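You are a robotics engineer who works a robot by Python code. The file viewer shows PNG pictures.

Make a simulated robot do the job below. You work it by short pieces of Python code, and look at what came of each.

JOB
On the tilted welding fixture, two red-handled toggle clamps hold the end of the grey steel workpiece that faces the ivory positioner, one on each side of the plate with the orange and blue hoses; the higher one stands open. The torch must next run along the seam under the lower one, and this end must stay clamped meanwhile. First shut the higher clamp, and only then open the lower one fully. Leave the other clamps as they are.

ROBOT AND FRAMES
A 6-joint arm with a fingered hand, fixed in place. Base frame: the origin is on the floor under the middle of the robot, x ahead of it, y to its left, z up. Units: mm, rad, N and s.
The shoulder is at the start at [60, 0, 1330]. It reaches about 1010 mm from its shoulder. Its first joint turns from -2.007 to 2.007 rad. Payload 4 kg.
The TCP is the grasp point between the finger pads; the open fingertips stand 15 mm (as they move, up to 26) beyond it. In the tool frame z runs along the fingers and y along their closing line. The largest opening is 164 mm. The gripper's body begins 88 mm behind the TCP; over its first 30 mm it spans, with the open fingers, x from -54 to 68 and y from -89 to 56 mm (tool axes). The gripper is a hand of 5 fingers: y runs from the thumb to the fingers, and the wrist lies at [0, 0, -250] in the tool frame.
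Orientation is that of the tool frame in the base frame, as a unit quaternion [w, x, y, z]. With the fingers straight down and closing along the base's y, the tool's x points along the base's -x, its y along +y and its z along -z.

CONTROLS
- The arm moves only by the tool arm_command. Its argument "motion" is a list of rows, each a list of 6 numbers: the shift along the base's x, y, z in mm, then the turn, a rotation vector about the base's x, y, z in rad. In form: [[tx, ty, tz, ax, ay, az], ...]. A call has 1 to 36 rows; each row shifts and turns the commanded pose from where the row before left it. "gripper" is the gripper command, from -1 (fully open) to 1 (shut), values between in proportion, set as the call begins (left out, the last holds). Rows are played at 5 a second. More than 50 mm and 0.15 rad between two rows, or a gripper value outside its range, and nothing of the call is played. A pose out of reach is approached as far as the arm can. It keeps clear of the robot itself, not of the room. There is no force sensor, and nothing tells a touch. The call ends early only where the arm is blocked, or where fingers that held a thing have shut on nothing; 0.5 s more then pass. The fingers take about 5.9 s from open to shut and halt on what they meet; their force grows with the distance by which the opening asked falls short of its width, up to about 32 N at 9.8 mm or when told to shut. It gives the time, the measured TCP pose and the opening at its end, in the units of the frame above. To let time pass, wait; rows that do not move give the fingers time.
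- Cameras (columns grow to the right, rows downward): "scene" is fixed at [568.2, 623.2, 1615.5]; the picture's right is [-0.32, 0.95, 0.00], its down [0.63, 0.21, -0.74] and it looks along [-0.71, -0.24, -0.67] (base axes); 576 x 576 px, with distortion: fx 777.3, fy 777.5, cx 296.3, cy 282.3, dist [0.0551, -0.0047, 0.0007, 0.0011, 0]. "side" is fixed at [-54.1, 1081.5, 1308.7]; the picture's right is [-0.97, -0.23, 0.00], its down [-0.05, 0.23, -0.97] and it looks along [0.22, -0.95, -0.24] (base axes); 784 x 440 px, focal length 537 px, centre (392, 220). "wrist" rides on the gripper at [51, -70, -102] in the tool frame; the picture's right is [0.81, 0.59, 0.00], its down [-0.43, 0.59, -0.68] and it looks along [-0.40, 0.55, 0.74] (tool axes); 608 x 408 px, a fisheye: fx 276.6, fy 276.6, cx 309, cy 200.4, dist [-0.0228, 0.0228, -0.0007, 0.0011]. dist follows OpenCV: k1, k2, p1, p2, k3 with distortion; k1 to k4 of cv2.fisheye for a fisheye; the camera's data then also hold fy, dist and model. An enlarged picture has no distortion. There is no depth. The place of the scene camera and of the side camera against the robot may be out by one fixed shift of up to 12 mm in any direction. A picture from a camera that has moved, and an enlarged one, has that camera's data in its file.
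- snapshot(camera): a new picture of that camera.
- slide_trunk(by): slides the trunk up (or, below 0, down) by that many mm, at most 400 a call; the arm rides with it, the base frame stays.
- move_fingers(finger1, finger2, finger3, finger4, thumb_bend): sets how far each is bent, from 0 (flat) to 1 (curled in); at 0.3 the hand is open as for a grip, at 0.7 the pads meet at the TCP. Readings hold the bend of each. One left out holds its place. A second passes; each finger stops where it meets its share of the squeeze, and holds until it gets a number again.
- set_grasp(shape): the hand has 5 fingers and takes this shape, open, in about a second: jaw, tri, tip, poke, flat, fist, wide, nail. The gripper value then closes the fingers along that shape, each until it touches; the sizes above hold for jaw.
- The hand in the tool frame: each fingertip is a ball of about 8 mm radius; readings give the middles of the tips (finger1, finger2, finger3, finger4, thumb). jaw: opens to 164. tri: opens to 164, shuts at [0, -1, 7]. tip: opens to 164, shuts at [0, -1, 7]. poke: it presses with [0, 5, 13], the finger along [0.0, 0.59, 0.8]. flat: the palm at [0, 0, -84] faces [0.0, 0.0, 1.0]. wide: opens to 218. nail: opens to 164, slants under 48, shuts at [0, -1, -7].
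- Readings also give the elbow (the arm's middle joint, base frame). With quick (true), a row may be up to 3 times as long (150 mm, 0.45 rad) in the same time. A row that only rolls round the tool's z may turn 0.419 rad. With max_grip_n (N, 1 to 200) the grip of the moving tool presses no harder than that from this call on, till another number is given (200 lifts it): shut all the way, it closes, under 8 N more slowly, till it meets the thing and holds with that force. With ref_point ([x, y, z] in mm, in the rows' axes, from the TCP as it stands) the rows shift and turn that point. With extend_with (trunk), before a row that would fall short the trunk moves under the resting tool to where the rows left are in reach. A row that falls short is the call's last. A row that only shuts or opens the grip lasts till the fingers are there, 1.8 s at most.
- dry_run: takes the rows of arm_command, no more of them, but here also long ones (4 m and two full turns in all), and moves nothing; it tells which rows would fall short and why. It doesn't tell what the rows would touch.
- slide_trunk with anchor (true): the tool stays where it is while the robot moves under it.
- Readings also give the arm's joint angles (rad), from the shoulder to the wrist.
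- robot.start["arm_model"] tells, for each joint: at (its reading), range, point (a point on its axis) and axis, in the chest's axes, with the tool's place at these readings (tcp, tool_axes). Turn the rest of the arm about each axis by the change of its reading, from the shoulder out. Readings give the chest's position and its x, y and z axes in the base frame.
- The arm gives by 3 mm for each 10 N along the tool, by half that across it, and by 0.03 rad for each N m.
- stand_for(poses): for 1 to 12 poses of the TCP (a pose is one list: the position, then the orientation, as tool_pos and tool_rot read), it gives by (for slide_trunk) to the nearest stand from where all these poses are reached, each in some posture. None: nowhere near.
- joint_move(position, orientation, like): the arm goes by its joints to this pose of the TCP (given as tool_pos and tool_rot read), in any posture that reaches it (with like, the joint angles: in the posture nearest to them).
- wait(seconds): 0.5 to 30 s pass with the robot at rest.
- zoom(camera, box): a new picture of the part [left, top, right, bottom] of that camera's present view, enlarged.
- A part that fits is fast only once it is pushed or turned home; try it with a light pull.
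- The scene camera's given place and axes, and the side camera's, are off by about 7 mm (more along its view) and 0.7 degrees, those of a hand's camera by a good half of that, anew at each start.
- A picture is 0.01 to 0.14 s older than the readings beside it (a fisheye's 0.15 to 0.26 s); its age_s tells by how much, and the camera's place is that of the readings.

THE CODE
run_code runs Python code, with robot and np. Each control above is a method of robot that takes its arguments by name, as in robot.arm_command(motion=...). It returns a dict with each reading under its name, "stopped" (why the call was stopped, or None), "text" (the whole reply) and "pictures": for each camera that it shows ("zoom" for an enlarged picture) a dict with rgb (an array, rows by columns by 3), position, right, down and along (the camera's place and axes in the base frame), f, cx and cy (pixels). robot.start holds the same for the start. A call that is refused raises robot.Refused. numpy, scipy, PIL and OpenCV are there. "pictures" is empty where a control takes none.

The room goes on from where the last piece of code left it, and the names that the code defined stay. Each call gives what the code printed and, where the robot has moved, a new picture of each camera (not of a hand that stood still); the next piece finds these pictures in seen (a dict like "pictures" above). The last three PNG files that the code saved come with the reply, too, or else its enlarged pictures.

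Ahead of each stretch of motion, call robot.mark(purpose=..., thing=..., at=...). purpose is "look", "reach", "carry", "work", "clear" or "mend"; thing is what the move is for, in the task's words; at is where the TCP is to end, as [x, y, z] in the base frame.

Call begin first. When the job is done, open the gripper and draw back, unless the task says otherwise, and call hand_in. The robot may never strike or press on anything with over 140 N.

Request:
begin()

```text
The code runs in /workdir/runs/start0.
t: 0.0
tool_pos: [12.8, 520.4, 1260.2]
tool_rot: [0.0, 0.0, 1.0, -0.001]
width: 164.0
shape: jaw
bend: [0.3, 0.3, 0.3, 0.3, 0.3]
fingertips: [[85.1, -28.2, 7.2], [53.2, 72.7, 6.9], [-52.0, 72.6, 7.4], [-85.3, -27.9, 5.8], [0.3, -89.8, 7.6]]
joint angles: [-1.662, 0.29, 0.0, 1.742, 0.0, 1.108, 0.091]
elbow: [47.5, 137.1, 1656.3]
trunk travel left (down, up): [-858.0, 132.0]
chest position: [0.6, 2.7, 1330.7]
chest axes: [[1.0, 0.0, 0.0005], [0.0, 1.0, -0.0026], [-0.0005, 0.0026, 1.0]]
at 0 s; pictures: scene, wrist, side
```

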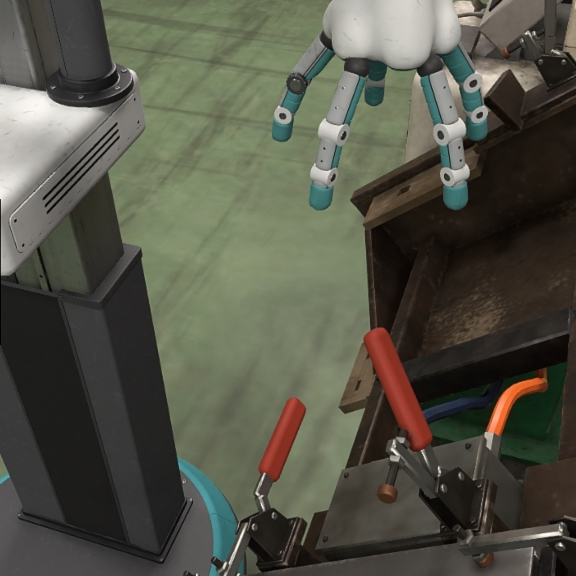

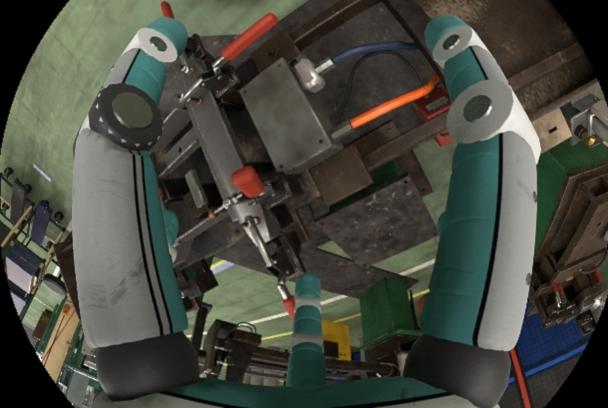

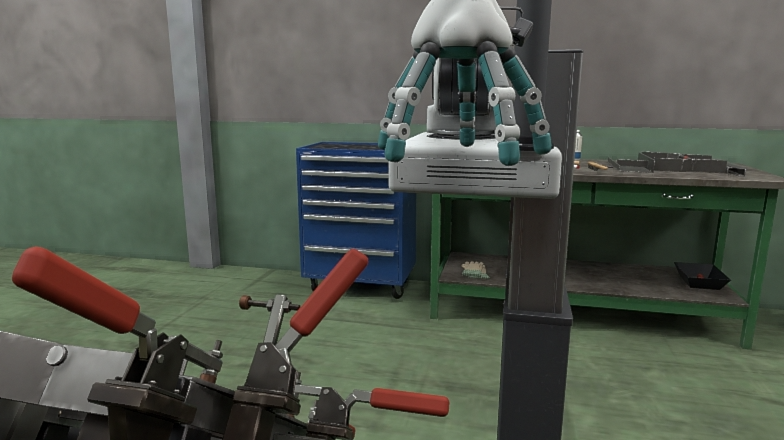

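```python
print(robot.start.keys())
print(robot.start['text'])
print(robot.start['arm_model'])
for k,p in robot.start['pictures'].items():
    print(k,{a:b for a,b in p.items() if a!='rgb'})
z1=robot.zoom(camera='scene',box=[330,310,576,556])
z2=robot.zoom(camera='scene',box=[170,380,366,576])
z3=robot.zoom(camera='side',box=[200,230,470,440])
```

```text
dict_keys(['stopped', 'text', 't', 'tool_pos', 'tool_rot', 'width', 'shape', 'bend', 'fingertips', 'joint angles', 'elbow', 'trunk travel left (down, up)', 'chest position', 'chest axes', 'pictures', 'arm_model'])
t: 0.0
tool_pos: [12.8, 520.4, 1260.2]
tool_rot: [0.0, 0.0, 1.0, -0.001]
width: 164.0
shape: jaw
bend: [0.3, 0.3, 0.3, 0.3, 0.3]
fingertips: [[85.1, -28.2, 7.2], [53.2, 72.7, 6.9], [-52.0, 72.6, 7.4], [-85.3, -27.9, 5.8], [0.3, -89.8, 7.6]]
joint angles: [-1.662, 0.29, 0.0, 1.742, 0.0, 1.108, 0.091]
elbow: [47.5, 137.1, 1656.3]
trunk travel left (down, up): [-858.0, 132.0]
chest position: [0.6, 2.7, 1330.7]
chest axes: [[1.0, 0.0, 0.0005], [0.0, 1.0, -0.0026], [-0.0005, 0.0026, 1.0]]
{'at': [-1.66155, 0.2899, 0.0, 1.74114, -0.00017, 1.10916, 0.09093], 'range': [[-1.95477, 1.95477], [-0.31416, 2.70526], [0.0, 0.0], [0.03491, 2.56563], [-2.86234, 2.86234], [-1.41372, 1.41372], [-3.00197, 3.00197]], 'point': [[60.6, -3.2, -99.7], [60.7, -3.5, 0.3], [58.0, 26.4, 101.8], [48.3, 133.3, 327.6], [36.2, 266.0, 305.4], [13.8, 511.6, 183.9], [13.8, 511.9, 113.9]], 'axis': [[-0.0005, 0.0026, -1.0], [-0.9959, -0.0906, 0.0003], [0.0, 0.0, 0.0], [-0.9959, -0.0906, 0.0003], [-0.0814, 0.8934, -0.4418], [-0.9959, -0.0907, 0.0001], [-0.0005, 0.0041, -1.0]], 'slides': [False, False, False, False, False, False, False], 'tcp': [13.7, 512.6, -66.1], 'tool_axes': [[-1.0, 0.0, 0.0005], [0.0, 1.0, 0.0041], [-0.0005, 0.0041, -1.0]]}
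scene {'position': array([ 568.2,  623.2, 1615.5]), 'right': array([-0.3169,  0.9485,  0.    ]), 'down': array([ 0.6338,  0.2118, -0.7439]), 'along': array([-0.7056, -0.2357, -0.6682]), 'f': 777.3, 'cx': 296.3, 'cy': 282.3, 'fy': 777.5, 'dist': array([ 0.0551, -0.0047,  0.0007,  0.0011,  0.    ]), 'model': 'radial', 'age_s': 0.088}
wrist {'position': array([ -38.6,  448.8, 1364.3]), 'right': array([-8.083e-01,  5.887e-01, -8.000e-04]), 'down': array([0.4329, 0.5953, 0.677 ]), 'along': array([ 0.399 ,  0.5469, -0.736 ]), 'f': 276.6, 'cx': 309.0, 'cy': 200.4, 'fy': 276.6, 'dist': array([-0.0228,  0.0228, -0.0007,  0.0011]), 'model': 'fisheye', 'age_s': 0.157}
side {'position': array([ -54.1, 1081.5, 1308.7]), 'right': array([-0.974 , -0.2267,  0.    ]), 'down': array([-0.0536,  0.23  , -0.9717]), 'along': array([ 0.2203, -0.9464, -0.2362]), 'f': 537.2, 'cx': 392.0, 'cy': 220.0, 'age_s': 0.087}
at 0 s; pictures: 002_zoom.png, 003_zoom.png, 004_zoom.png
```

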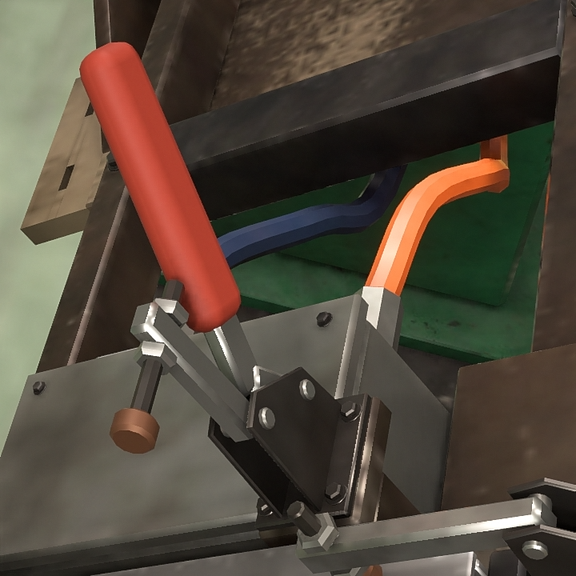

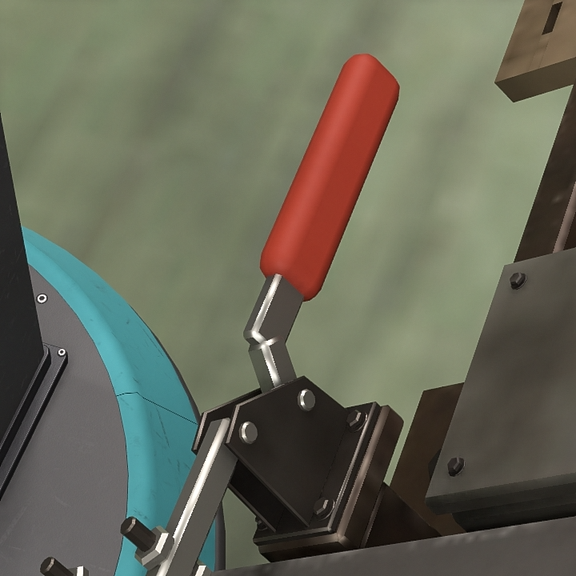

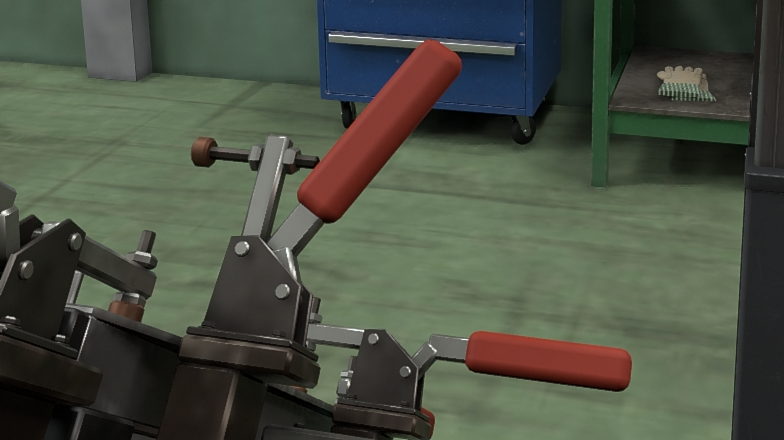

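```python
for z in (z1,z2,z3):
    print({a:b for a,b in z['pictures']['zoom'].items() if a!='rgb'})
z4=robot.zoom(camera='wrist',box=[150,0,350,134])
z5=robot.zoom(camera='wrist',box=[160,130,360,330])
z6=robot.zoom(camera='side',box=[0,220,392,440])
```

```text
{'position': array([ 568.2,  623.2, 1615.5]), 'right': array([-0.3169,  0.9485,  0.    ]), 'down': array([ 0.6338,  0.2118, -0.7439]), 'along': array([-0.7056, -0.2357, -0.6682]), 'f': 1833.4, 'cx': -78.6, 'cy': -64.7, 'age_s': 0.088}
{'position': array([ 568.2,  623.2, 1615.5]), 'right': array([-0.3169,  0.9485,  0.    ]), 'down': array([ 0.6338,  0.2118, -0.7439]), 'along': array([-0.7056, -0.2357, -0.6682]), 'f': 2289.2, 'cx': 371.1, 'cy': -284.3, 'age_s': 0.088}
{'position': array([ -54.1, 1081.5, 1308.7]), 'right': array([-0.974 , -0.2267,  0.    ]), 'down': array([-0.0536,  0.23  , -0.9717]), 'along': array([ 0.2203, -0.9464, -0.2362]), 'f': 1125.5, 'cx': 511.4, 'cy': -21.0, 'age_s': 0.087}
at 0 s; pictures: 005_zoom.png, 006_zoom.png, 007_zoom.png
```

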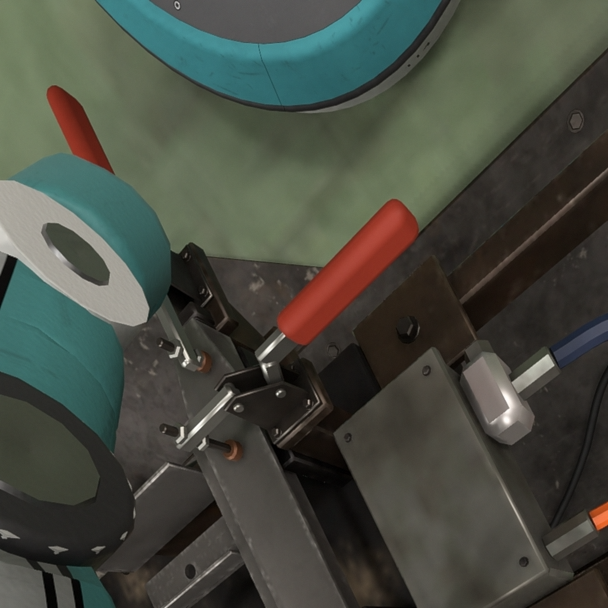

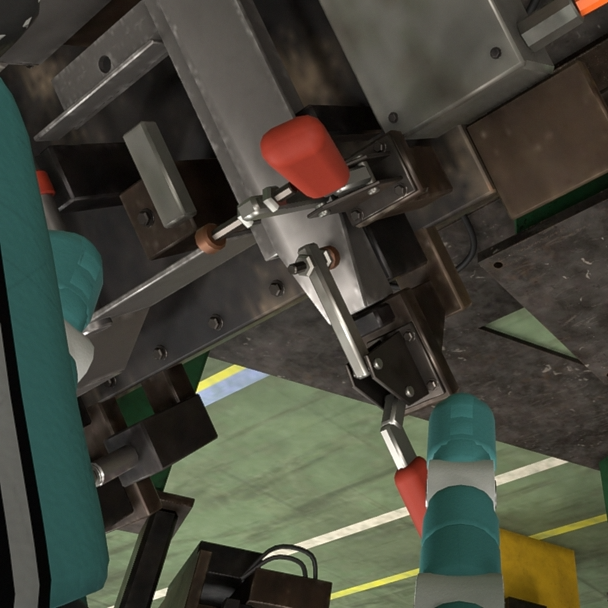

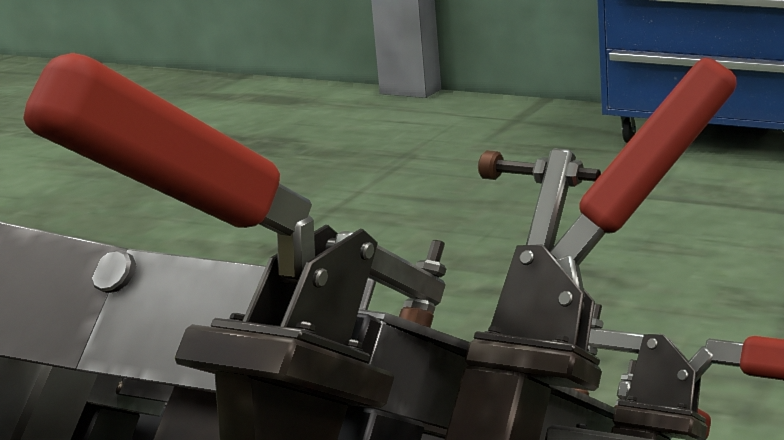

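```python
import cv2
from PIL import Image
def P(z): return z['pictures']['zoom']
a1=P(robot.zoom(camera='side',box=[220,280,370,420]))
a2=P(robot.zoom(camera='scene',box=[370,425,510,565]))
a3=P(robot.zoom(camera='side',box=[285,350,455,440]))
for z in (a1,a2,a3): print(z['rgb'].shape,{a:b for a,b in z.items() if a in('f','cx','cy')})
```

```text
(440, 784, 3) {'f': 1688.3, 'cx': 696.9, 'cy': -188.6}
(576, 576, 3) {'f': 3216.7, 'cx': -302.1, 'cy': -585.1}
(440, 784, 3) {'f': 2477.4, 'cx': 493.5, 'cy': -574.6}
at 0 s; pictures: 008_zoom.png, 009_zoom.png, 010_zoom.png
```

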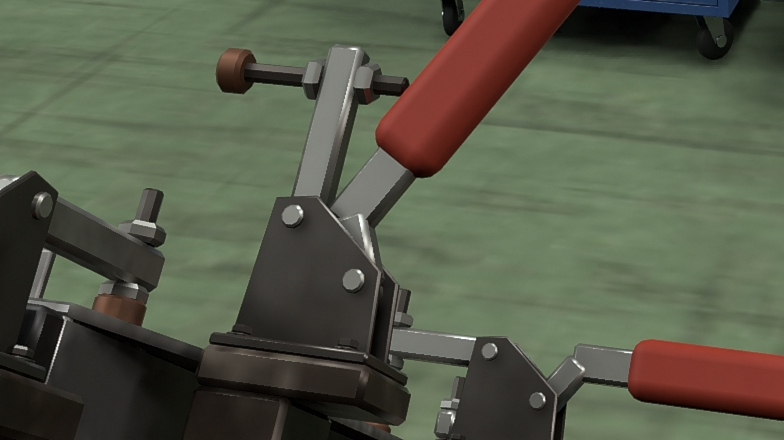

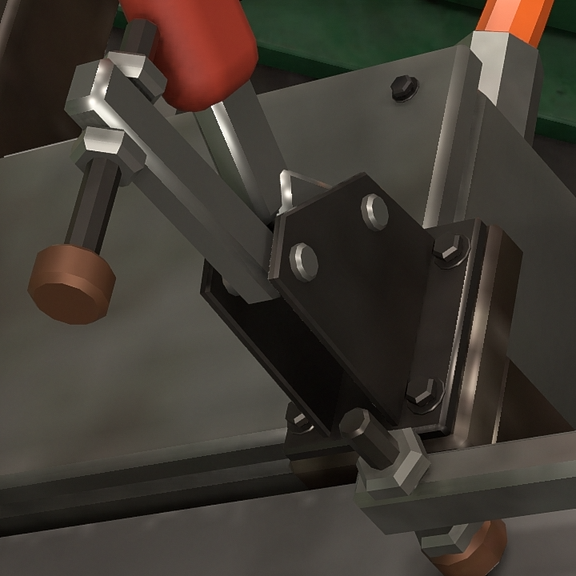

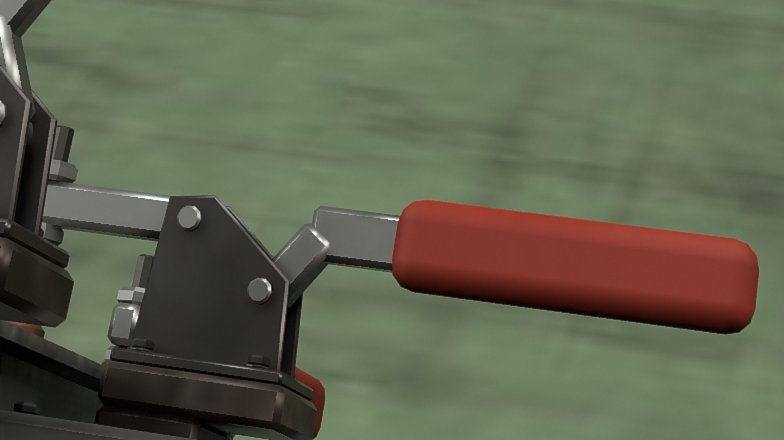

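```python
np.set_printoptions(precision=3,suppress=True,linewidth=150)
def ray(p,u,v):
    f=p['f'];fy=p.get('fy',f)
    if p.get('model')=='fisheye':
        K=np.array([[f,0,p['cx']],[0,fy,p['cy']],[0,0,1.]])
        x,y=cv2.fisheye.undistortPoints(np.array([[[u,v]]],float),K,np.array(p['dist'],float))[0,0]
    elif p.get('model')=='radial':
        K=np.array([[f,0,p['cx']],[0,fy,p['cy']],[0,0,1.]])
        x,y=cv2.undistortPoints(np.array([[[u,v]]],float),K,np.array(p['dist'],float))[0,0]
    else:
        x=(u-p['cx'])/f;y=(v-p['cy'])/fy
    d=p['right']*x+p['down']*y+p['along']
    return np.array(p['position'],float),d/np.linalg.norm(d)
def tri(*obs):
    A=np.zeros((3,3));b=np.zeros(3);rs=[ray(*o) for o in obs]
    for o,d in rs:
        M=np.eye(3)-np.outer(d,d);A+=M;b+=M@o
    X=np.linalg.solve(A,b)
    return X,np.array([np.linalg.norm(np.cross(X-o,d)) for o,d in rs])
def proj(p,X):
    X=np.atleast_2d(np.array(X,float))-p['position']
    c=np.stack([X@p['right'],X@p['down'],X@p['along']],1)
    f=p['f'];fy=p.get('fy',f)
    K=np.array([[f,0,p['cx']],[0,fy,p['cy']],[0,0,1.]])
    if p.get('model')=='fisheye':
        return cv2.fisheye.projectPoints(c[None],np.zeros(3),np.zeros(3),K,np.array(p['dist'],float))[0][0]
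    if p.get('model')=='radial':
        return cv2.projectPoints(c,np.zeros(3),np.zeros(3),K,np.array(p['dist'],float))[0][:,0]
    return np.stack([c[:,0]/c[:,2]*f+p['cx'],c[:,1]/c[:,2]*fy+p['cy']],1)
Z1,Z2,Z3,Z4,Z5,Z6=[P(z) for z in (z1,z2,z3,z4,z5,z6)]
obs={
'H_armriv':[(a1,292,215),(a2,304,262),(Z5,324,213)],
'H_hriv':[(a1,353,280),(a2,375,212),(Z5,374,191)],
'H_pad':[(a1,235,71),(a2,72,285),(Z5,209,238)],
'H_tip':[(Z3,446,52),(Z1,106,57),(Z5,293,140)],
'H_gripbase':[(a1,402,160),(Z1,211,318)],
'H_armtip':[(a1,347,47),(a2,90,92),(Z5,250,212)],
'L_armriv':[(a3,189,217),(Z2,249,433),(Z4,239,408)],
'L_hriv':[(a3,259,290),(Z2,307,400),(Z4,280,393)],
'L_tip':[(a3,755,287),(Z2,373,68),(Z4,406,213)],
'L_gripbase':[(a3,397,243),(Z2,288,282),(Z4,290,332)],
}
pts={}
for k,o in obs.items():
    X,e=tri(*o[:2]);print(k,'2cam',X,e,end=' | ')
    X,e=tri(*o);print('all',X,e);pts[k]=X
```

```text
H_armriv 2cam [ 183.566  624.398 1055.467] [3.289 3.289] | all [ 187.76   626.001 1061.373] [7.384 4.486 7.274]
H_hriv 2cam [ 157.726  636.223 1042.122] [3.349 3.349] | all [ 161.904  638.205 1047.994] [7.158 4.869 7.204]
H_pad 2cam [ 223.127  583.756 1085.13 ] [3.368 3.368] | all [ 227.374  585.087 1091.346] [7.981 4.015 7.542]
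H_tip 2cam [ 105.204  539.98  1134.344] [2.605 2.605] | all [ 109.841  542.862 1139.609] [7.283 3.665 7.046]
H_gripbase 2cam [ 156.091  597.607 1065.787] [3.839 3.839] | all [ 156.091  597.607 1065.787] [3.839 3.839]
H_armtip 2cam [ 184.851  576.965 1094.328] [2.501 2.501] | all [ 188.458  579.504 1100.055] [6.897 3.747 6.859]
L_armriv 2cam [183.963 451.61  903.795] [2.997 2.997] | all [187.938 453.861 909.088] [6.263 4.265 6.484]
L_hriv 2cam [158.2   463.384 890.49 ] [3.157 3.157] | all [162.377 465.268 895.468] [6.182 4.477 6.533]
L_tip 2cam [ 14.689 440.016 898.273] [3.536 3.536] | all [ 19.331 442.288 901.983] [5.356 5.275 6.001]
L_gripbase 2cam [120.909 443.037 899.674] [4.056 4.056] | all [124.616 444.175 903.286] [5.668 5.134 5.538]
at 0 s; pictures: none, as the robot has not moved
```

```python
h1=P(robot.zoom(camera='scene',box=[260,0,500,240]))
h2=P(robot.zoom(camera='side',box=[360,20,570,175]))
h3=P(robot.zoom(camera='wrist',box=[100,0,508,408]))
from scipy.spatial.transform import Rotation as Rot
def Rq(q): return Rot.from_quat([q[1],q[2],q[3],q[0]]).as_matrix()
def qR(R):
    q=Rot.from_matrix(R).as_quat();return [float(q[3]),float(q[0]),float(q[1]),float(q[2])]
s=robot.start
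R0=Rq(s['tool_rot']);p0=np.array(s['tool_pos'])
tips=np.array(s['fingertips'])@R0.T+p0
print(tips)
print(proj(h1,tips));print(proj(h2,tips));print(proj(h3,tips));print(proj(s['pictures']['wrist'],tips))
print(s['tool_rot'],s['tool_pos'])
print(R0.T@(s['pictures']['wrist']['position']-p0))
```

```text
[[ -72.3    492.186 1253.056]
 [ -40.4    593.086 1253.155]
 [  64.8    592.985 1252.655]
 [  98.1    492.488 1254.456]
 [  12.5    430.585 1252.78 ]]
[[290.614 252.665]
 [540.711 338.281]
 [492.56  504.528]
 [164.831 499.527]
 [ 69.136 337.209]]
[[591.875 351.154]
 [495.215 379.321]
 [169.415 372.37 ]
 [147.639 338.071]
 [380.636 333.385]]
[[458.349 122.466]
 [450.118 310.416]
 [317.61  362.626]
 [183.883 311.968]
 [176.491 122.72 ]]
[[437.408  44.781]
 [445.349 215.959]
 [310.857 273.735]
 [174.566 217.577]
 [182.949  44.538]]
[0.0, 0.0, 1.0, -0.001] [12.8, 520.4, 1260.2]
[  51.4    -71.808 -103.957]
at 0 s; pictures: 011_zoom.png, 012_zoom.png, 013_zoom.png
```

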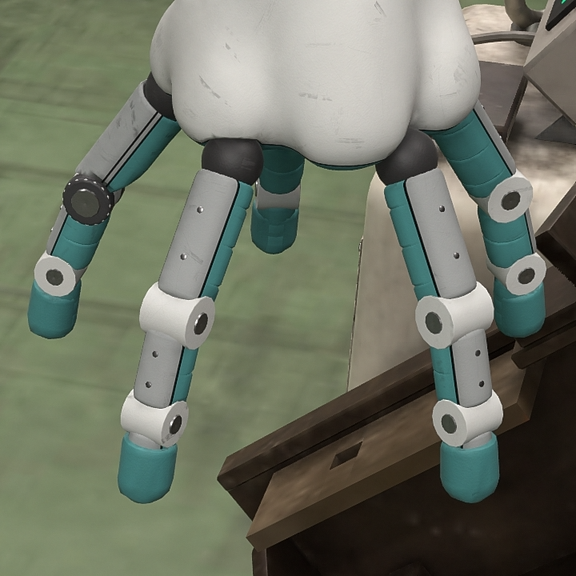

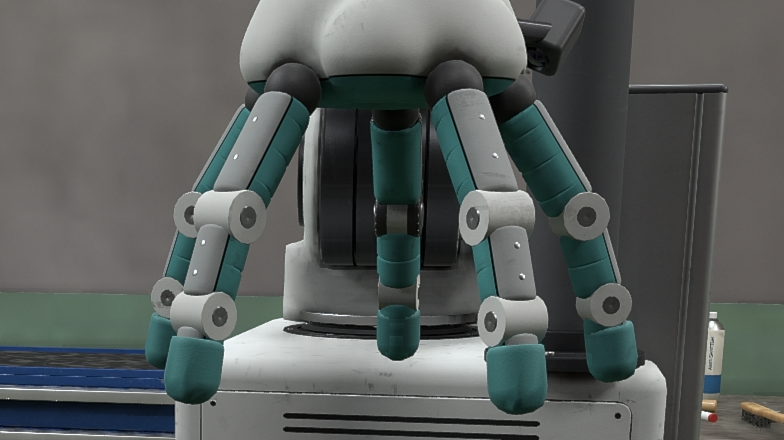

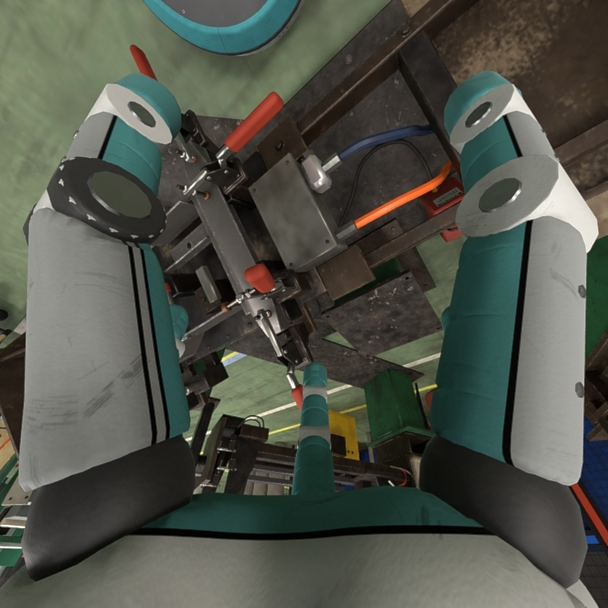

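```python
from scipy.optimize import least_squares
for p in (Z1,Z2,a2,h1): p['cam']='scene'
for p in (Z3,Z6,a1,a3,h2): p['cam']='side'
for p in (Z4,Z5,h3): p['cam']='wrist'
obs['b1']=[(Z1,39,387),(Z2,517,280),(Z4,427,371)]
obs['b2']=[(Z2,456,466),(Z4,348,438)]
obs['b3']=[(a2,403,88),(Z4,524,562),(Z5,495,53)]
obs['T_armriv']=[(Z6,367,250),(Z5,378,364)]
obs['T_hriv']=[(Z6,321,277),(Z5,410,392)]
wts={'H_tip':.3,'L_tip':.3,'H_gripbase':.2,'L_gripbase':.2,'H_armtip':.3,'H_pad':.7}
known=[(h1,tips[0],274,233),(h1,tips[1],519,315),(h1,tips[2],470,477),(h1,tips[3],146,477),(h1,tips[4],52,316),
(h2,tips[0],612,361),(h2,tips[1],517,389),(h2,tips[2],193,380),(h2,tips[4],398,342),(Z5,tips[2],461,424)]
idx={'scene':0,'side':6,'wrist':12}
def corr(p,c):
    i=idx[p['cam']];q=dict(p)
    A=np.stack([p['right'],p['down'],p['along']],1)
    A2=A@Rot.from_rotvec(c[i+3:i+6]).as_matrix()
    q['right'],q['down'],q['along']=A2.T
    q['position']=p['position']+A@c[i:i+3]+(c[18:21] if p['cam']!='wrist' else 0)
    return q
def bundle():
    keys=list(obs)
    def res(x):
        c=x[:21];r=[]
        for j,k in enumerate(keys):
            X=x[21+3*j:24+3*j]
            for p,u,v in obs[k]:
                o,d=ray(corr(p,c),u,v);r+=list(np.cross(X-o,d)/0.4*wts.get(k,1))
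        for p,X,u,v in known:
            o,d=ray(corr(p,c),u,v);r+=list(np.cross(X-o,d)/1.0)
        for i,sp,sr in((0,[3.5,3.5,6],.007),(6,[3.5,3.5,6],.007),(12,[2,2,3.5],.005)):
            r+=list(c[i:i+3]/sp)+list(c[i+3:i+6]/sr)
        r+=list(c[18:21]/5)
        return np.array(r)
    x0=np.concatenate([np.zeros(21)]+[tri(*obs[k])[0] for k in keys])
    S=least_squares(res,x0,x_scale=np.array(([1]*3+[.002]*3)*3+[1]*(len(x0)-18)))
    cov=np.linalg.inv(S.jac.T@S.jac);sd=np.sqrt(np.diag(cov))
    print('cost',S.cost,S.x[:21])
    out={}
    for j,k in enumerate(keys):
        out[k]=S.x[21+3*j:24+3*j];print(k,out[k],sd[21+3*j:24+3*j],tri(*[(corr(p,S.x),u,v) for p,u,v in obs[k]])[1])
    return S.x[:21],out
C,pts=bundle()
n=pts['H_hriv']+pts['H_armriv']-pts['L_hriv']-pts['L_armriv'];print(np.linalg.norm(n)/2);n/=np.linalg.norm(n)
ex=np.array([1.,0,0]);ex-=n*(ex@n);ex/=np.linalg.norm(ex);up=np.cross(ex,n)
F=np.stack([ex,n,up],1);print(F.T)
for k in pts:
    print(k,F.T@(pts[k]-pts['H_hriv' if k[0] in 'HT' else 'L_hriv']))
```

```text
cost 15.925052591853436 [ 2.397  2.658 -2.213 -0.004 -0.001  0.005 -0.916 -2.195  0.508  0.    -0.001 -0.002  1.159 -3.409 10.706  0.004  0.001 -0.002  5.111  5.209  1.261]
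H_armriv [ 192.515  630.536 1056.755] [1.105 1.013 1.299] [0.103 0.028 0.094]
H_hriv [ 166.654  642.519 1043.43 ] [1.062 1.026 1.327] [0.077 0.213 0.233]
H_pad [ 232.073  589.951 1086.733] [1.209 1.013 1.269] [0.385 0.392 0.275]
H_tip [ 113.758  547.603 1136.141] [1.15  1.171 1.275] [0.709 0.646 0.288]
H_gripbase [ 164.917  604.065 1067.221] [1.951 2.052 2.28 ] [0.53 0.53]
H_armtip [ 192.902  584.283 1095.744] [1.356 1.254 1.482] [0.865 1.043 1.06 ]
L_armriv [192.751 457.662 905.152] [1.413 1.42  2.159] [0.138 0.13  0.135]
L_hriv [167.174 469.003 891.644] [1.379 1.411 2.203] [0.026 0.382 0.396]
L_tip [ 24.202 446.43  900.053] [1.483 1.696 2.456] [0.681 0.498 1.029]
L_gripbase [129.294 448.093 900.114] [1.79  1.998 2.907] [1.334 0.934 1.097]
b1 [ 78.634 523.188 865.832] [1.343 1.337 2.582] [0.148 0.231 0.086]
b2 [160.979 523.328 866.045] [1.423 1.379 2.481] [0.083 0.083]
b3 [ 78.639 644.385 972.029] [1.111 1.096 1.878] [0.095 0.331 0.245]
T_armriv [ 220.864  717.481 1099.944] [1.238 1.248 1.288] [0.013 0.013]
T_hriv [ 220.311  748.634 1103.662] [1.272 1.344 1.312] [0.134 0.134]
230.23460557564906
[[ 1.     0.001  0.001]
 [-0.002  0.752  0.659]
 [-0.    -0.659  0.752]]
H_armriv [25.861 -0.278 17.919]
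H_hriv [0. 0. 0.]
H_pad [ 65.401 -11.121  67.211]
H_tip [-52.913 -10.23  132.28 ]
H_gripbase [ -1.759 -13.25   43.233]
H_armtip [26.233 -9.384 77.724]
L_armriv [25.578  0.326 17.633]
L_hriv [0. 0. 0.]
L_tip [-142.991  -11.206   21.198]
L_gripbase [-37.897 -10.087  20.149]
b1 [-88.501  23.899 -55.118]
b2 [ -6.155  24.01  -55.05 ]
b3 [-88.232 185.04  -55.084]
T_armriv [54.363 93.537 -6.878]
T_hriv [ 53.853 119.422 -24.606]
at 0 s; pictures: none, as the robot has not moved
```

```python
def T(*o): return tri(*[(corr(p,C),u,v) for p,u,v in o])
for nm,o in {'f3base':[(h1,408,155),(h2,293,88)],'f3k1':[(h1,456,317),(h2,230,215)],'f3k2':[(h1,471,420),(h2,203,316)],'f3end':[(h1,470,477),(h2,193,380)],
 'f2k1':[(h1,517,197),(h2,497,215)],'f2k2':[(h1,524,273),(h2,513,321)]}.items():
    X,e=T(*o);t=R0.T@(X-p0);print(nm,t,np.hypot(*t[:2]),e)
PH=pts['H_hriv']-11.1*n;PL=pts['L_hriv']-11.1*n
def am(th): return -ex*np.cos(th)+up*np.sin(th), ex*np.sin(th)+up*np.cos(th)
def redmask(p):
    im=p['rgb'].astype(int);r,g,b=im[...,0],im[...,1],im[...,2]
    return ((r>1.75*g)&(r>1.75*b)&(r>45)).astype(np.uint8)
def outline(p,seed):
    m=cv2.morphologyEx(redmask(p),cv2.MORPH_OPEN,np.ones((3,3),np.uint8));k,l=cv2.connectedComponents(m)
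    i=l[int(seed[1]),int(seed[0])];assert i>0
    ys,xs=np.nonzero(l==i);return cv2.convexHull(np.stack([xs,ys],1).astype(np.float32))[:,0]+.5
def handle_res(p,hull,Pv,th,a0,a1_,m0,n0,hm,hn,r):
    q=corr(p,C);a,m=am(th)
    cs=np.array([Pv+a*A+m*(m0+i*(hm-r))+n*(n0+j*(hn-r)) for A in(a0+r,a1_-r) for i in(-1,1) for j in(-1,1)])
    uv=proj(q,cs);dep=(cs-q['position'])@q['along'];rp=r*q['f']/dep
    d=proj(q,[Pv+a*a0+m*m0,Pv+a*a1_+m*m0]);d=d[1]-d[0];an=np.arctan2(d[1],d[0])+np.radians([-100,-95,-90,-85,-80,-60,-40,-20,0,20,40,60,80,85,90,95,100,130,-130])
    D=np.stack([np.cos(an),np.sin(an)],1)
    return ((uv@D.T+rp[:,None]).max(0)-(hull@D.T).max(0))*dep.mean()/q['f']
views=[(Z1,(160,180),'H'),(Z3,(380,130),'H'),(Z5,(300,150),'H'),(Z2,(330,170),'L'),(a3,(570,265),'L'),(Z4,(350,270),'L')]
hulls=[outline(p,sd) for p,sd,_ in views]
def rr(x):
    return np.concatenate([handle_res(p,h,PH if w=='H' else PL,x[0] if w=='H' else x[1],*x[2:]) for (p,_,w),h in zip(views,hulls)])
S=least_squares(rr,[1.05,0,38,143,21,0,13,9,5],loss='soft_l1',f_scale=.5);print(np.degrees(S.x[:2]),S.x[2:],np.std(S.fun));HS=S.x[2:]
print(PH,PL)
```

```text
f3base [-25.936  36.077 -88.014] 44.432330008580784 [0.587 0.587]
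f3k1 [-42.783  59.455 -45.974] 73.24831307681555 [0.262 0.262]
f3k2 [-49.483  69.653 -13.711] 85.4402401813727 [0.19 0.19]
f3end [-51.959  72.529   6.833] 89.21970631009884 [0.143 0.143]
f2k1 [ 43.497  65.576 -45.685] 78.69023360089625 [1.046 1.046]
f2k2 [ 50.21   71.862 -13.47 ] 87.66507326762161 [0.987 0.987]
[60.254  0.272] [ 37.67  143.297  20.026   0.794  12.256   7.924   5.332] 0.5733881286323835
[ 166.672  634.169 1036.117] [167.192 460.653 884.331]
at 0 s; pictures: none, as the robot has not moved
```

```python
from scipy.spatial.transform import Slerp
BETA=np.radians(55);AG=120.;MG=20.;TIPZ=11.
def gpose(Pv,th,gam,back=0.,beta=None,ag=None):
    beta=BETA if beta is None else beta;ag=AG if ag is None else ag
    a,m=am(th)
    z=-np.cos(beta)*m-np.sin(beta)*a;x=np.cos(beta)*a-np.sin(beta)*m
    R=np.stack([x,n,z],1)@Rot.from_rotvec([0,0,gam]).as_matrix()
    return Pv+a*ag+m*MG+0.5*n-z*(TIPZ+back),R
def rows(start,poses):
    out=[];p,R=start
    for q,Q in poses:
        out.append([float(v) for v in list(q-p)+list(Rot.from_matrix(Q@R.T).as_rotvec())]);p,R=q,Q
    return out
GH=np.radians(18);GL=np.radians(-18);TO=np.radians(60)
path=[gpose(PH,TO,GH,60),gpose(PH,TO,GH)]+[gpose(PH,np.radians(t),GH) for t in(45,30,15,0,-8,0)]+[gpose(PH,0,GH,55),gpose(PL,0,GL,55),gpose(PL,0,GL)]+[gpose(PL,np.radians(t),GL) for t in(15,30,45,60,66,60)]+[gpose(PL,TO,GL,150)]
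r=robot.dry_run(motion=rows((p0,R0),path));print(r['text'])
AM=robot.start['arm_model'];ch=np.array(s['chest position']);CA=np.array(s['chest axes']).T
def fk(q):
    R=np.eye(3);t=np.zeros(3);J=[]
    for i in range(7):
        p=np.array(AM['point'][i]);J.append(ch+CA@(R@p+t))
        Ri=Rot.from_rotvec(np.array(AM['axis'][i])*(q[i]-AM['at'][i])).as_matrix()
        t=t+R@(p-Ri@p);R=R@Ri
    return ch+CA@(R@np.array(AM['tcp'])+t),CA@R@np.array(AM['tool_axes']).T,np.array(J)
def ik(p,R,q0):
    def f(q):
        a,B,_=fk(q);return np.r_[a-p,200*Rot.from_matrix(B@R.T).as_rotvec(),q[2]]
    return least_squares(f,q0).x
q=np.array(AM['at'])
for p,R in path:
    q=ik(p,R,q);J=fk(q)[2];print(p.round(),q.round(2),'elbow',J[3].round(),'wrist',J[5].round())
# finger directions in the handle frame (a, n, m)
for g in (GH,GL):
    p,R=gpose(PH,0,g);a,m=am(0)
    print((np.array(s['fingertips'])*[1,1,0]/90@R.T@np.stack([a,n,m],1)).round(2))
```

```text
would fall short: row 3, 4, 5, 6, 7, 8, 9, 10, 11, 12, 13, 14, 15, 16, 17, 18 (row 3: joint 4 at its end (1 is at the shoulder); short by 20.0 mm and 0.157 rad; no clear posture reaches the last pose from here; with extend_with the robot looks for a place from which the rows are in reach)
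fingertips at the last pose, as now bent (base frame): [[66.0, 238.0, 1057.0], [66.0, 318.0, 1127.0], [166.0, 348.0, 1142.0], [227.0, 287.0, 1081.0], [166.0, 220.0, 1029.0]]
[ 130.  513. 1175.] [-1.32  0.17  0.    2.36  1.86  0.26 -1.76] elbow [  86.   94. 1672.] wrist [ 152.  349. 1363.]
[ 125.  552. 1130.] [-1.35  0.36 -0.    2.25  2.19  0.28 -2.06] elbow [  96.  156. 1647.] wrist [ 147.  388. 1318.]
[  94.  562. 1119.] [-1.6   0.4  -0.    2.24  3.87  0.29 -3.52] elbow [  57.  173. 1641.] wrist [  51.  400. 1304.]
[  68.  577. 1102.] [-1.8   0.55 -0.    2.11  4.51  0.59 -3.95] elbow [  13.  211. 1612.] wrist [ -38.  427. 1272.]
[  49.  596. 1081.] [-1.92  0.76  0.    1.88  4.79  0.89 -4.09] elbow [ -33.  254. 1560.] wrist [-112.  469. 1224.]
[  38.  617. 1056.] [-1.98  1.02 -0.    1.56  4.95  1.19 -4.2 ] elbow [ -67.  293. 1484.] wrist [-167.  522. 1164.]
[  35.  629. 1042.] [-1.99  1.17 -0.    1.35  5.    1.35 -4.26] elbow [ -78.  309. 1433.] wrist [-187.  554. 1128.]
[  38.  617. 1056.] [-1.98  1.02  0.    1.56  4.95  1.19 -4.2 ] elbow [ -67.  293. 1484.] wrist [-167.  522. 1164.]
[  -7.  596. 1080.] [-2.07  0.97 -0.    1.58  5.02  1.24 -4.21] elbow [ -88.  273. 1500.] wrist [-212.  501. 1187.]
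[ -7. 423. 928.] [-2.26  1.17  0.    1.85  5.02  1.16 -4.33] elbow [-156.  261. 1432.] wrist [-212.  328. 1036.]
[ 38. 444. 904.] [-2.15  1.23  0.    1.83  4.89  1.14 -4.3 ] elbow [-127.  289. 1412.] wrist [-167.  349. 1012.]
[ 49. 422. 929.] [-2.1   1.03  0.    2.16  4.54  0.96 -4.03] elbow [-101.  278. 1478.] wrist [-111.  296. 1073.]
[ 69. 403. 950.] [-1.94  0.88  0.    2.42  4.02  0.91 -3.74] elbow [ -45.  276. 1526.] wrist [ -37.  254. 1121.]
[ 95. 389. 967.] [-1.62  0.78 -0.    2.58  3.39  0.94 -3.57] elbow [  49.  274. 1556.] wrist [  51.  226. 1152.]
[125. 379. 979.] [-1.19  0.72  0.    2.59  2.7   0.87 -3.47] elbow [ 158.  242. 1571.] wrist [ 147.  215. 1166.]
[139. 376. 981.] [-1.04  0.71 -0.    2.55  2.41  0.83 -3.37] elbow [ 192.  224. 1572.] wrist [ 186.  215. 1166.]
[125. 379. 979.] [-1.19  0.72 -0.    2.59  2.7   0.87 -3.47] elbow [ 158.  242. 1571.] wrist [ 147.  215. 1166.]
[ 139.  280. 1091.] [-0.87  0.11 -0.    2.94  2.22  0.67 -3.25] elbow [ 111.   58. 1677.] wrist [ 160.  116. 1278.]
[[ 0.57 -0.01 -0.82]
 [ 0.18  0.95 -0.26]
 [-0.46  0.59  0.65]
 [-0.46 -0.59  0.66]
 [ 0.18 -0.95 -0.26]]
[[ 0.46 -0.59 -0.66]
 [ 0.47  0.59 -0.66]
 [-0.17  0.95  0.25]
 [-0.57 -0.    0.82]
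 [-0.18 -0.95  0.25]]
at 0 s; pictures: scene, wrist, side
```

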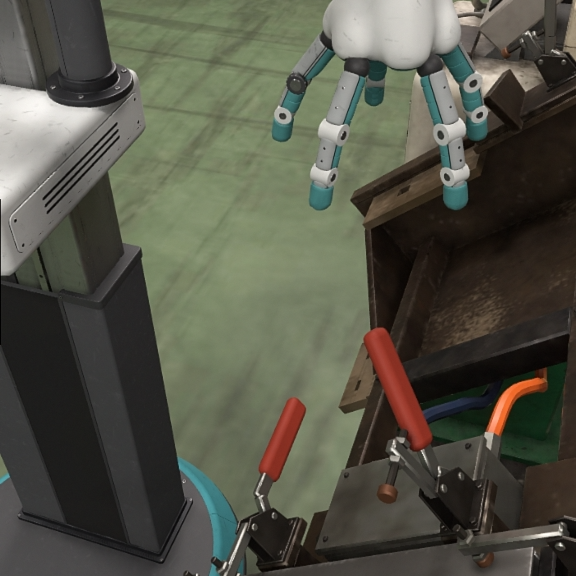

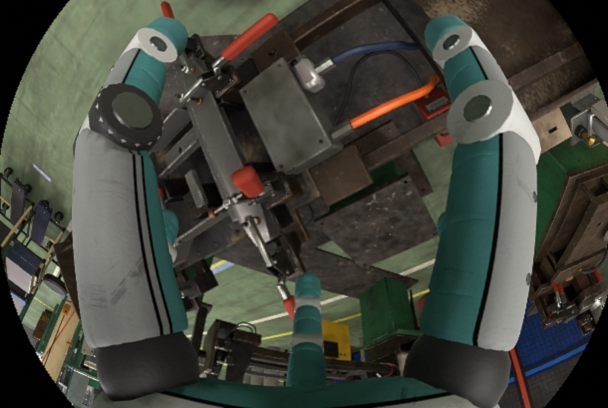

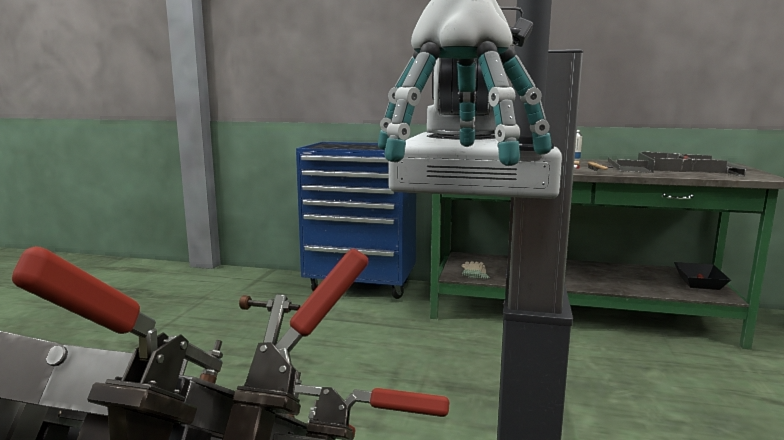

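```python
def ori(th,al,be,ga):
    th,al,be,ga=np.radians([th,al,be,ga]);a,m=am(th)
    z0=-np.cos(al)*m-np.sin(al)*n;y0=np.cos(al)*n-np.sin(al)*m
    z=np.cos(be)*z0-np.sin(be)*a;x=np.cos(be)*a+np.sin(be)*z0
    return np.stack([x,y0,z],1)@Rot.from_rotvec([0,0,ga]).as_matrix()
def hp(Pv,th,A=120.,M=20.,N=.5):
    a,m=am(np.radians(th));return Pv+a*A+m*M+n*N
for nm,Pv,ga,back,cands in (('H',PH,-18,30,[(20,20),(25,20),(30,20),(35,20),(30,10)]),('L',PL,18,0,[(35,10),(40,10),(45,10),(50,10),(55,10),(45,20),(50,20),(45,0),(35,-10)])):
    for al,be in cands:
        q=np.array(AM['at']);Q=[]
        for th in (-5,10,20,30,40,50,65):
            R=ori(th,al,be,ga);q=ik(hp(Pv,th)-back*R[:,2],R,q);Q.append(q)
        Q=np.array(Q);print(nm,al,be,'min',Q.min(0).round(2),'max',Q.max(0).round(2))
```

```text
H 20 20 min [-1.81  0.45 -0.    1.69 -0.89  0.31 -1.83] max [-1.1   0.74  0.    1.98  0.85  1.13  0.75]
H 25 20 min [-1.8   0.48 -0.    1.63 -0.75  0.44 -1.78] max [-1.12  0.77  0.    1.91  0.76  1.15  0.58]
H 30 20 min [-1.79  0.51 -0.    1.54 -0.63  0.56 -1.73] max [-1.15  0.8   0.    1.83  0.67  1.17  0.43]
H 35 20 min [-1.78  0.54 -0.    1.44 -0.54  0.69 -1.68] max [-1.18  0.85  0.    1.75  0.58  1.21  0.32]
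H 30 10 min [-1.72  0.57 -0.    1.41 -0.44  0.59 -1.73] max [-1.13  0.82  0.    1.77  0.68  1.39  0.22]
L 35 10 min [-1.75  0.73 -0.    1.91 -0.95  0.11 -1.49] max [-1.04  0.91  0.    2.18  0.97  0.98  1.47]
L 40 10 min [-1.74  0.74 -0.    1.89 -0.66  0.24 -1.42] max [-1.08  0.93  0.    2.13  0.71  0.98  1.16]
L 45 10 min [-1.73  0.76 -0.    1.85 -0.48  0.37 -1.34] max [-1.12  0.96  0.    2.07  0.55  0.98  0.96]
L 50 10 min [-1.72  0.78 -0.    1.78 -0.36  0.48 -1.27] max [-1.16  0.99  0.    2.01  0.44  0.99  0.83]
L 55 10 min [-1.71  0.8  -0.    1.7  -0.29  0.6  -1.2 ] max [-1.2   1.02  0.    1.95  0.34  1.    0.74]
L 45 20 min [-1.81  0.7  -0.    1.8  -0.67  0.3  -1.38] max [-1.14  1.    0.    2.15  0.57  0.76  1.2 ]
L 50 20 min [-1.8   0.72 -0.    1.73 -0.55  0.4  -1.29] max [-1.18  1.03  0.    2.1   0.46  0.77  1.05]
L 45 0 min [-1.64  0.82 -0.    1.72 -0.15  0.4  -1.32] max [-1.11  0.98  0.    2.    0.57  1.19  0.58]
L 35 -10 min [-1.55  0.84 -0.    1.6   0.58  0.15 -1.42] max [-1.03  1.11  0.    2.06  1.03  1.38 -0.4 ]
at 0 s; pictures: none, as the robot has not moved
```

```python
ALH=27.
def beH(th): return 18+17*np.clip(th,0,60)/60
def oriH(th): return ori(max(th,0),ALH,beH(th),-18)
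def sd_handle(X,Pv,th):
    a,m=am(np.radians(th));d=np.atleast_2d(X)-Pv
    c=np.stack([d@a-90.5,d@n-.5,d@m-20],1);q=np.abs(c)-(np.array([52.8,8,12.3])-5.3)
    return np.linalg.norm(np.maximum(q,0),axis=1)+np.minimum(q.max(1),0)-5.3
ANG=np.radians([-18,54,126,198,270])
def tipsat(r): 
    z=-88+np.sqrt(105**2-(r-45)**2);return np.stack([r*np.cos(ANG),r*np.sin(ANG),np.full(5,z)],1)
def ease(k): t=np.arange(1,k+1)/k;return t*t*(3-2*t)
def bez(cp,t):
    cp=[np.array(c,float) for c in cp]
    while len(cp)>1: cp=[(1-t)*a+t*b for a,b in zip(cp,cp[1:])]
    return cp[0]
def slerp(A,B,t): return Rot.from_rotvec(t*Rot.from_matrix(B@A.T).as_rotvec()).as_matrix()@A
Rpre=oriH(60);ppre=hp(PH,60,A=116)-Rpre[:,2]*62
path=[(bez([p0,ppre-Rpre[:,2]*45,ppre],t),slerp(R0,Rpre,t)) for t in ease(24)]
for i,(p,R) in enumerate(path):
    rr_=max(15,90-82*(i*.2)/5.9)
    if i%2: print(i,p.round(),round(rr_),(sd_handle(tipsat(rr_)@R.T+p,PH,60).min()-8).round(1))
more=[(hp(PH,t,A=116)-oriH(t)[:,2]*35,oriH(t)) for t in (60,45,30,15,0,-8)]
print(robot.dry_run(motion=rows((p0,R0),path+more))['text'])
```

```text
1 [  19.  521. 1258.] 87 111.9
3 [  34.  522. 1254.] 82 100.3
5 [  56.  524. 1246.] 76 86.9
7 [  79.  526. 1237.] 71 75.8
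9 [ 102.  529. 1227.] 65 69.1
11 [ 121.  532. 1216.] 59 66.0
13 [ 136.  534. 1206.] 54 61.6
15 [ 144.  537. 1196.] 48 47.3
17 [ 148.  540. 1188.] 43 36.3
19 [ 149.  542. 1181.] 37 27.8
21 [ 148.  543. 1176.] 32 21.7
23 [ 147.  544. 1175.] 26 18.8
every row is in reach
fingertips at the last pose, as now bent (base frame): [[-28.0, 577.0, 1032.0], [-29.0, 680.0, 1058.0], [67.0, 704.0, 1096.0], [126.0, 616.0, 1093.0], [67.0, 538.0, 1054.0]]
at 0 s; pictures: scene, wrist, side
```

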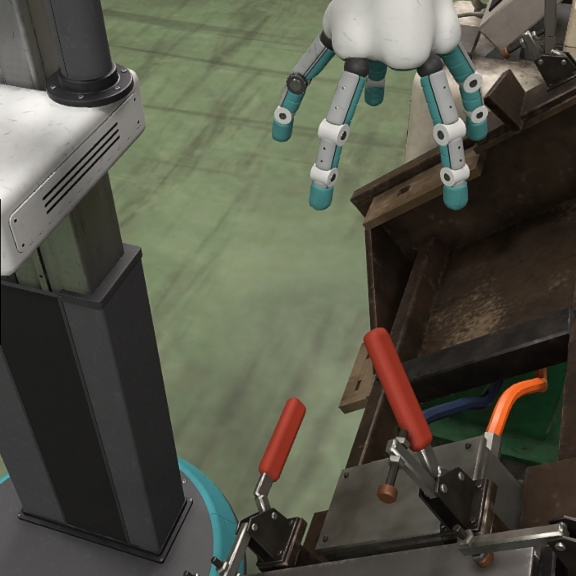

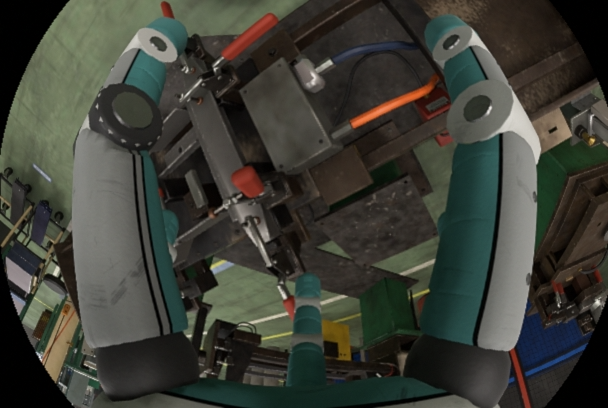

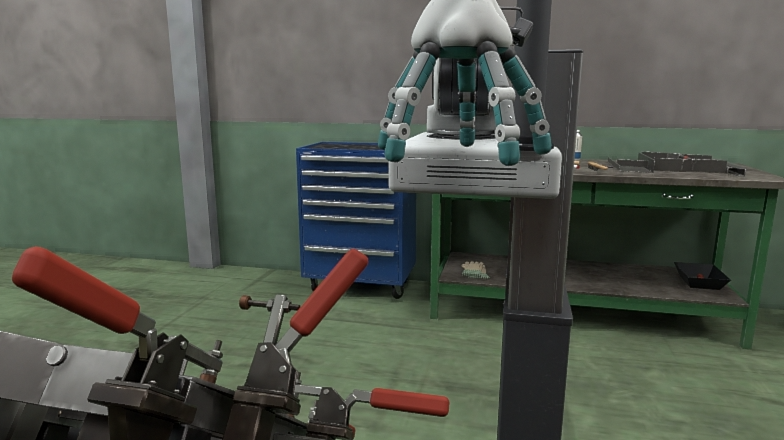

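```python
cmd=(p0,R0)
def go(path,**kw):
    global cmd,last
    last=robot.arm_command(motion=rows(cmd,path),**kw);cmd=path[-1]
    print(last['text']);print('stopped',last['stopped'])
    e=np.array(last['tool_pos'])-cmd[0]
    print('err base',e,'fixture',F.T@e,'rot',Rot.from_matrix(Rq(last['tool_rot'])@cmd[1].T).as_rotvec())
    return last
robot.mark(purpose='reach',thing='red handle of the higher toggle clamp',at=[float(v) for v in ppre])
go(path,gripper=0.84)
b1=P(robot.zoom(camera='scene',box=[310,230,490,410]))
b2=P(robot.zoom(camera='side',box=[220,170,460,305]))
```

```text
t: 5.7
tool_pos: [148.2, 542.1, 1177.5]
tool_rot: [-0.106, -0.381, 0.895, 0.206]
width: 13.2
shape: jaw
bend: [0.67, 0.67, 0.67, 0.67, 0.67]
fingertips: [[14.5, -5.3, 6.2], [7.5, 10.5, 6.9], [-8.2, 10.6, 7.0], [-13.8, -5.4, 6.5], [-0.1, -14.7, 6.4]]
joint angles: [-1.215, 0.389, 0.0, 1.913, 0.648, 0.782, -1.616]
elbow: [119.5, 160.7, 1641.6]
joints allow a turn about the tool's z of: [4.538, -1.396]
trunk travel left (down, up): [-858.0, 132.0]
chest position: [1.0, 2.8, 1329.2]
chest axes: [[1.0, 0.0, -0.0002], [0.0, 1.0, -0.0025], [0.0002, 0.0025, 1.0]]
stopped None
err base [ 0.838 -1.789  2.602] fixture [0.838 0.367 3.136] rot [0.001 0.002 0.001]
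at 6 s; pictures: scene, wrist, side, 019_zoom.png, 020_zoom.png
```

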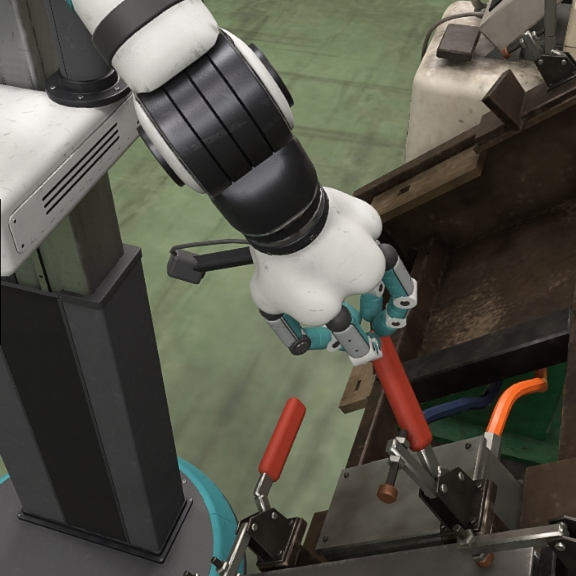

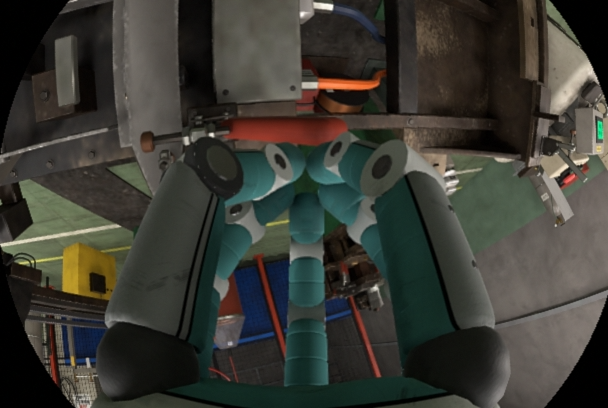

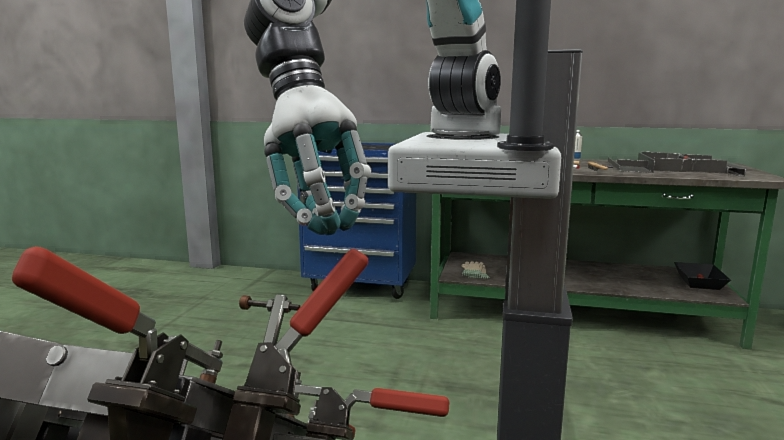

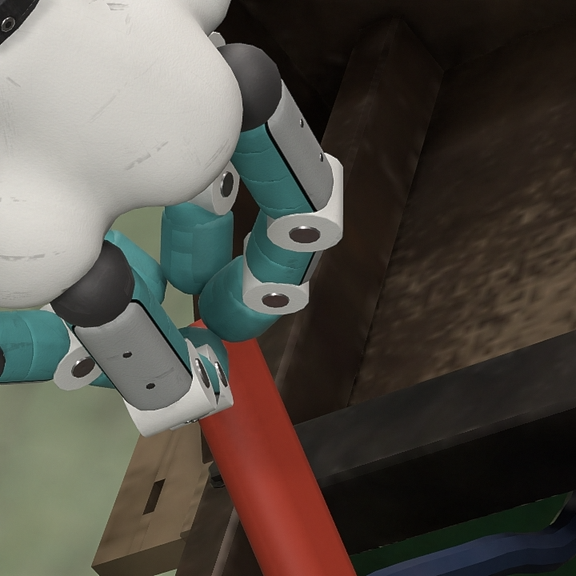

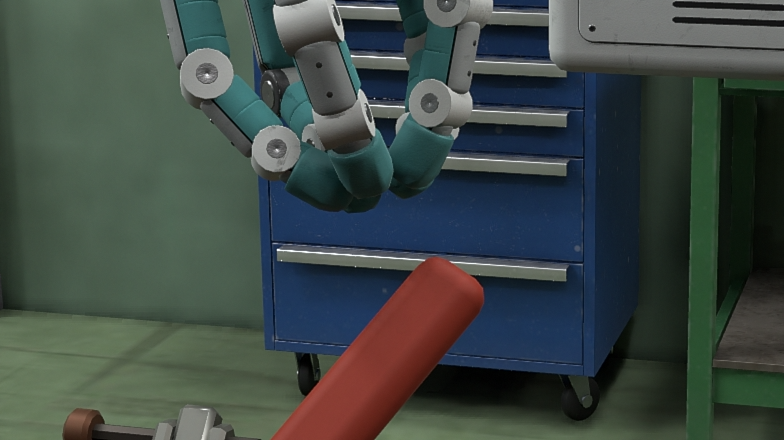

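```python
b3=P(robot.zoom(camera='wrist',box=[130,50,400,230]))
b1['cam']='scene';b2['cam']='side';b3['cam']='wrist'
def wtips(r): return np.array(r['fingertips'])@Rq(r['tool_rot']).T+np.array(r['tool_pos'])
def overlay(p,r,hs,name,c=None):
    q=corr(p,C if c is None else c);im=np.ascontiguousarray(p['rgb']).copy()
    for X in wtips(r):
        u=proj(q,X)[0];d=(X-q['position'])@q['along'];cv2.circle(im,(int(u[0]),int(u[1])),int(8*q['f']/d),(255,255,0),1)
    for Pv,th in hs:
        S_=np.random.RandomState(0).randn(300,3);S_*=5.3/np.linalg.norm(S_,axis=1)[:,None]
        X=np.concatenate([hp(Pv,th,A,M,N)+S_ for A in(43,138) for M in(13,27) for N in(-2,3.2)])
        cv2.polylines(im,[cv2.convexHull(proj(q,X).astype(np.int32))],True,(0,255,255),1)
    for k,X in pts.items():
        u=proj(q,X)[0]
        if abs(u).max()<2000: cv2.circle(im,(int(u[0]),int(u[1])),2,(255,0,255),-1)
    Image.fromarray(im).save(name)
for p,nm in((b1,'o1.png'),(b2,'o2.png'),(b3,'o3.png')): overlay(p,last,[(PH,60.2)],nm)
r1=last
```

```text
at 6 s; pictures: o1.png, o2.png, o3.png
```

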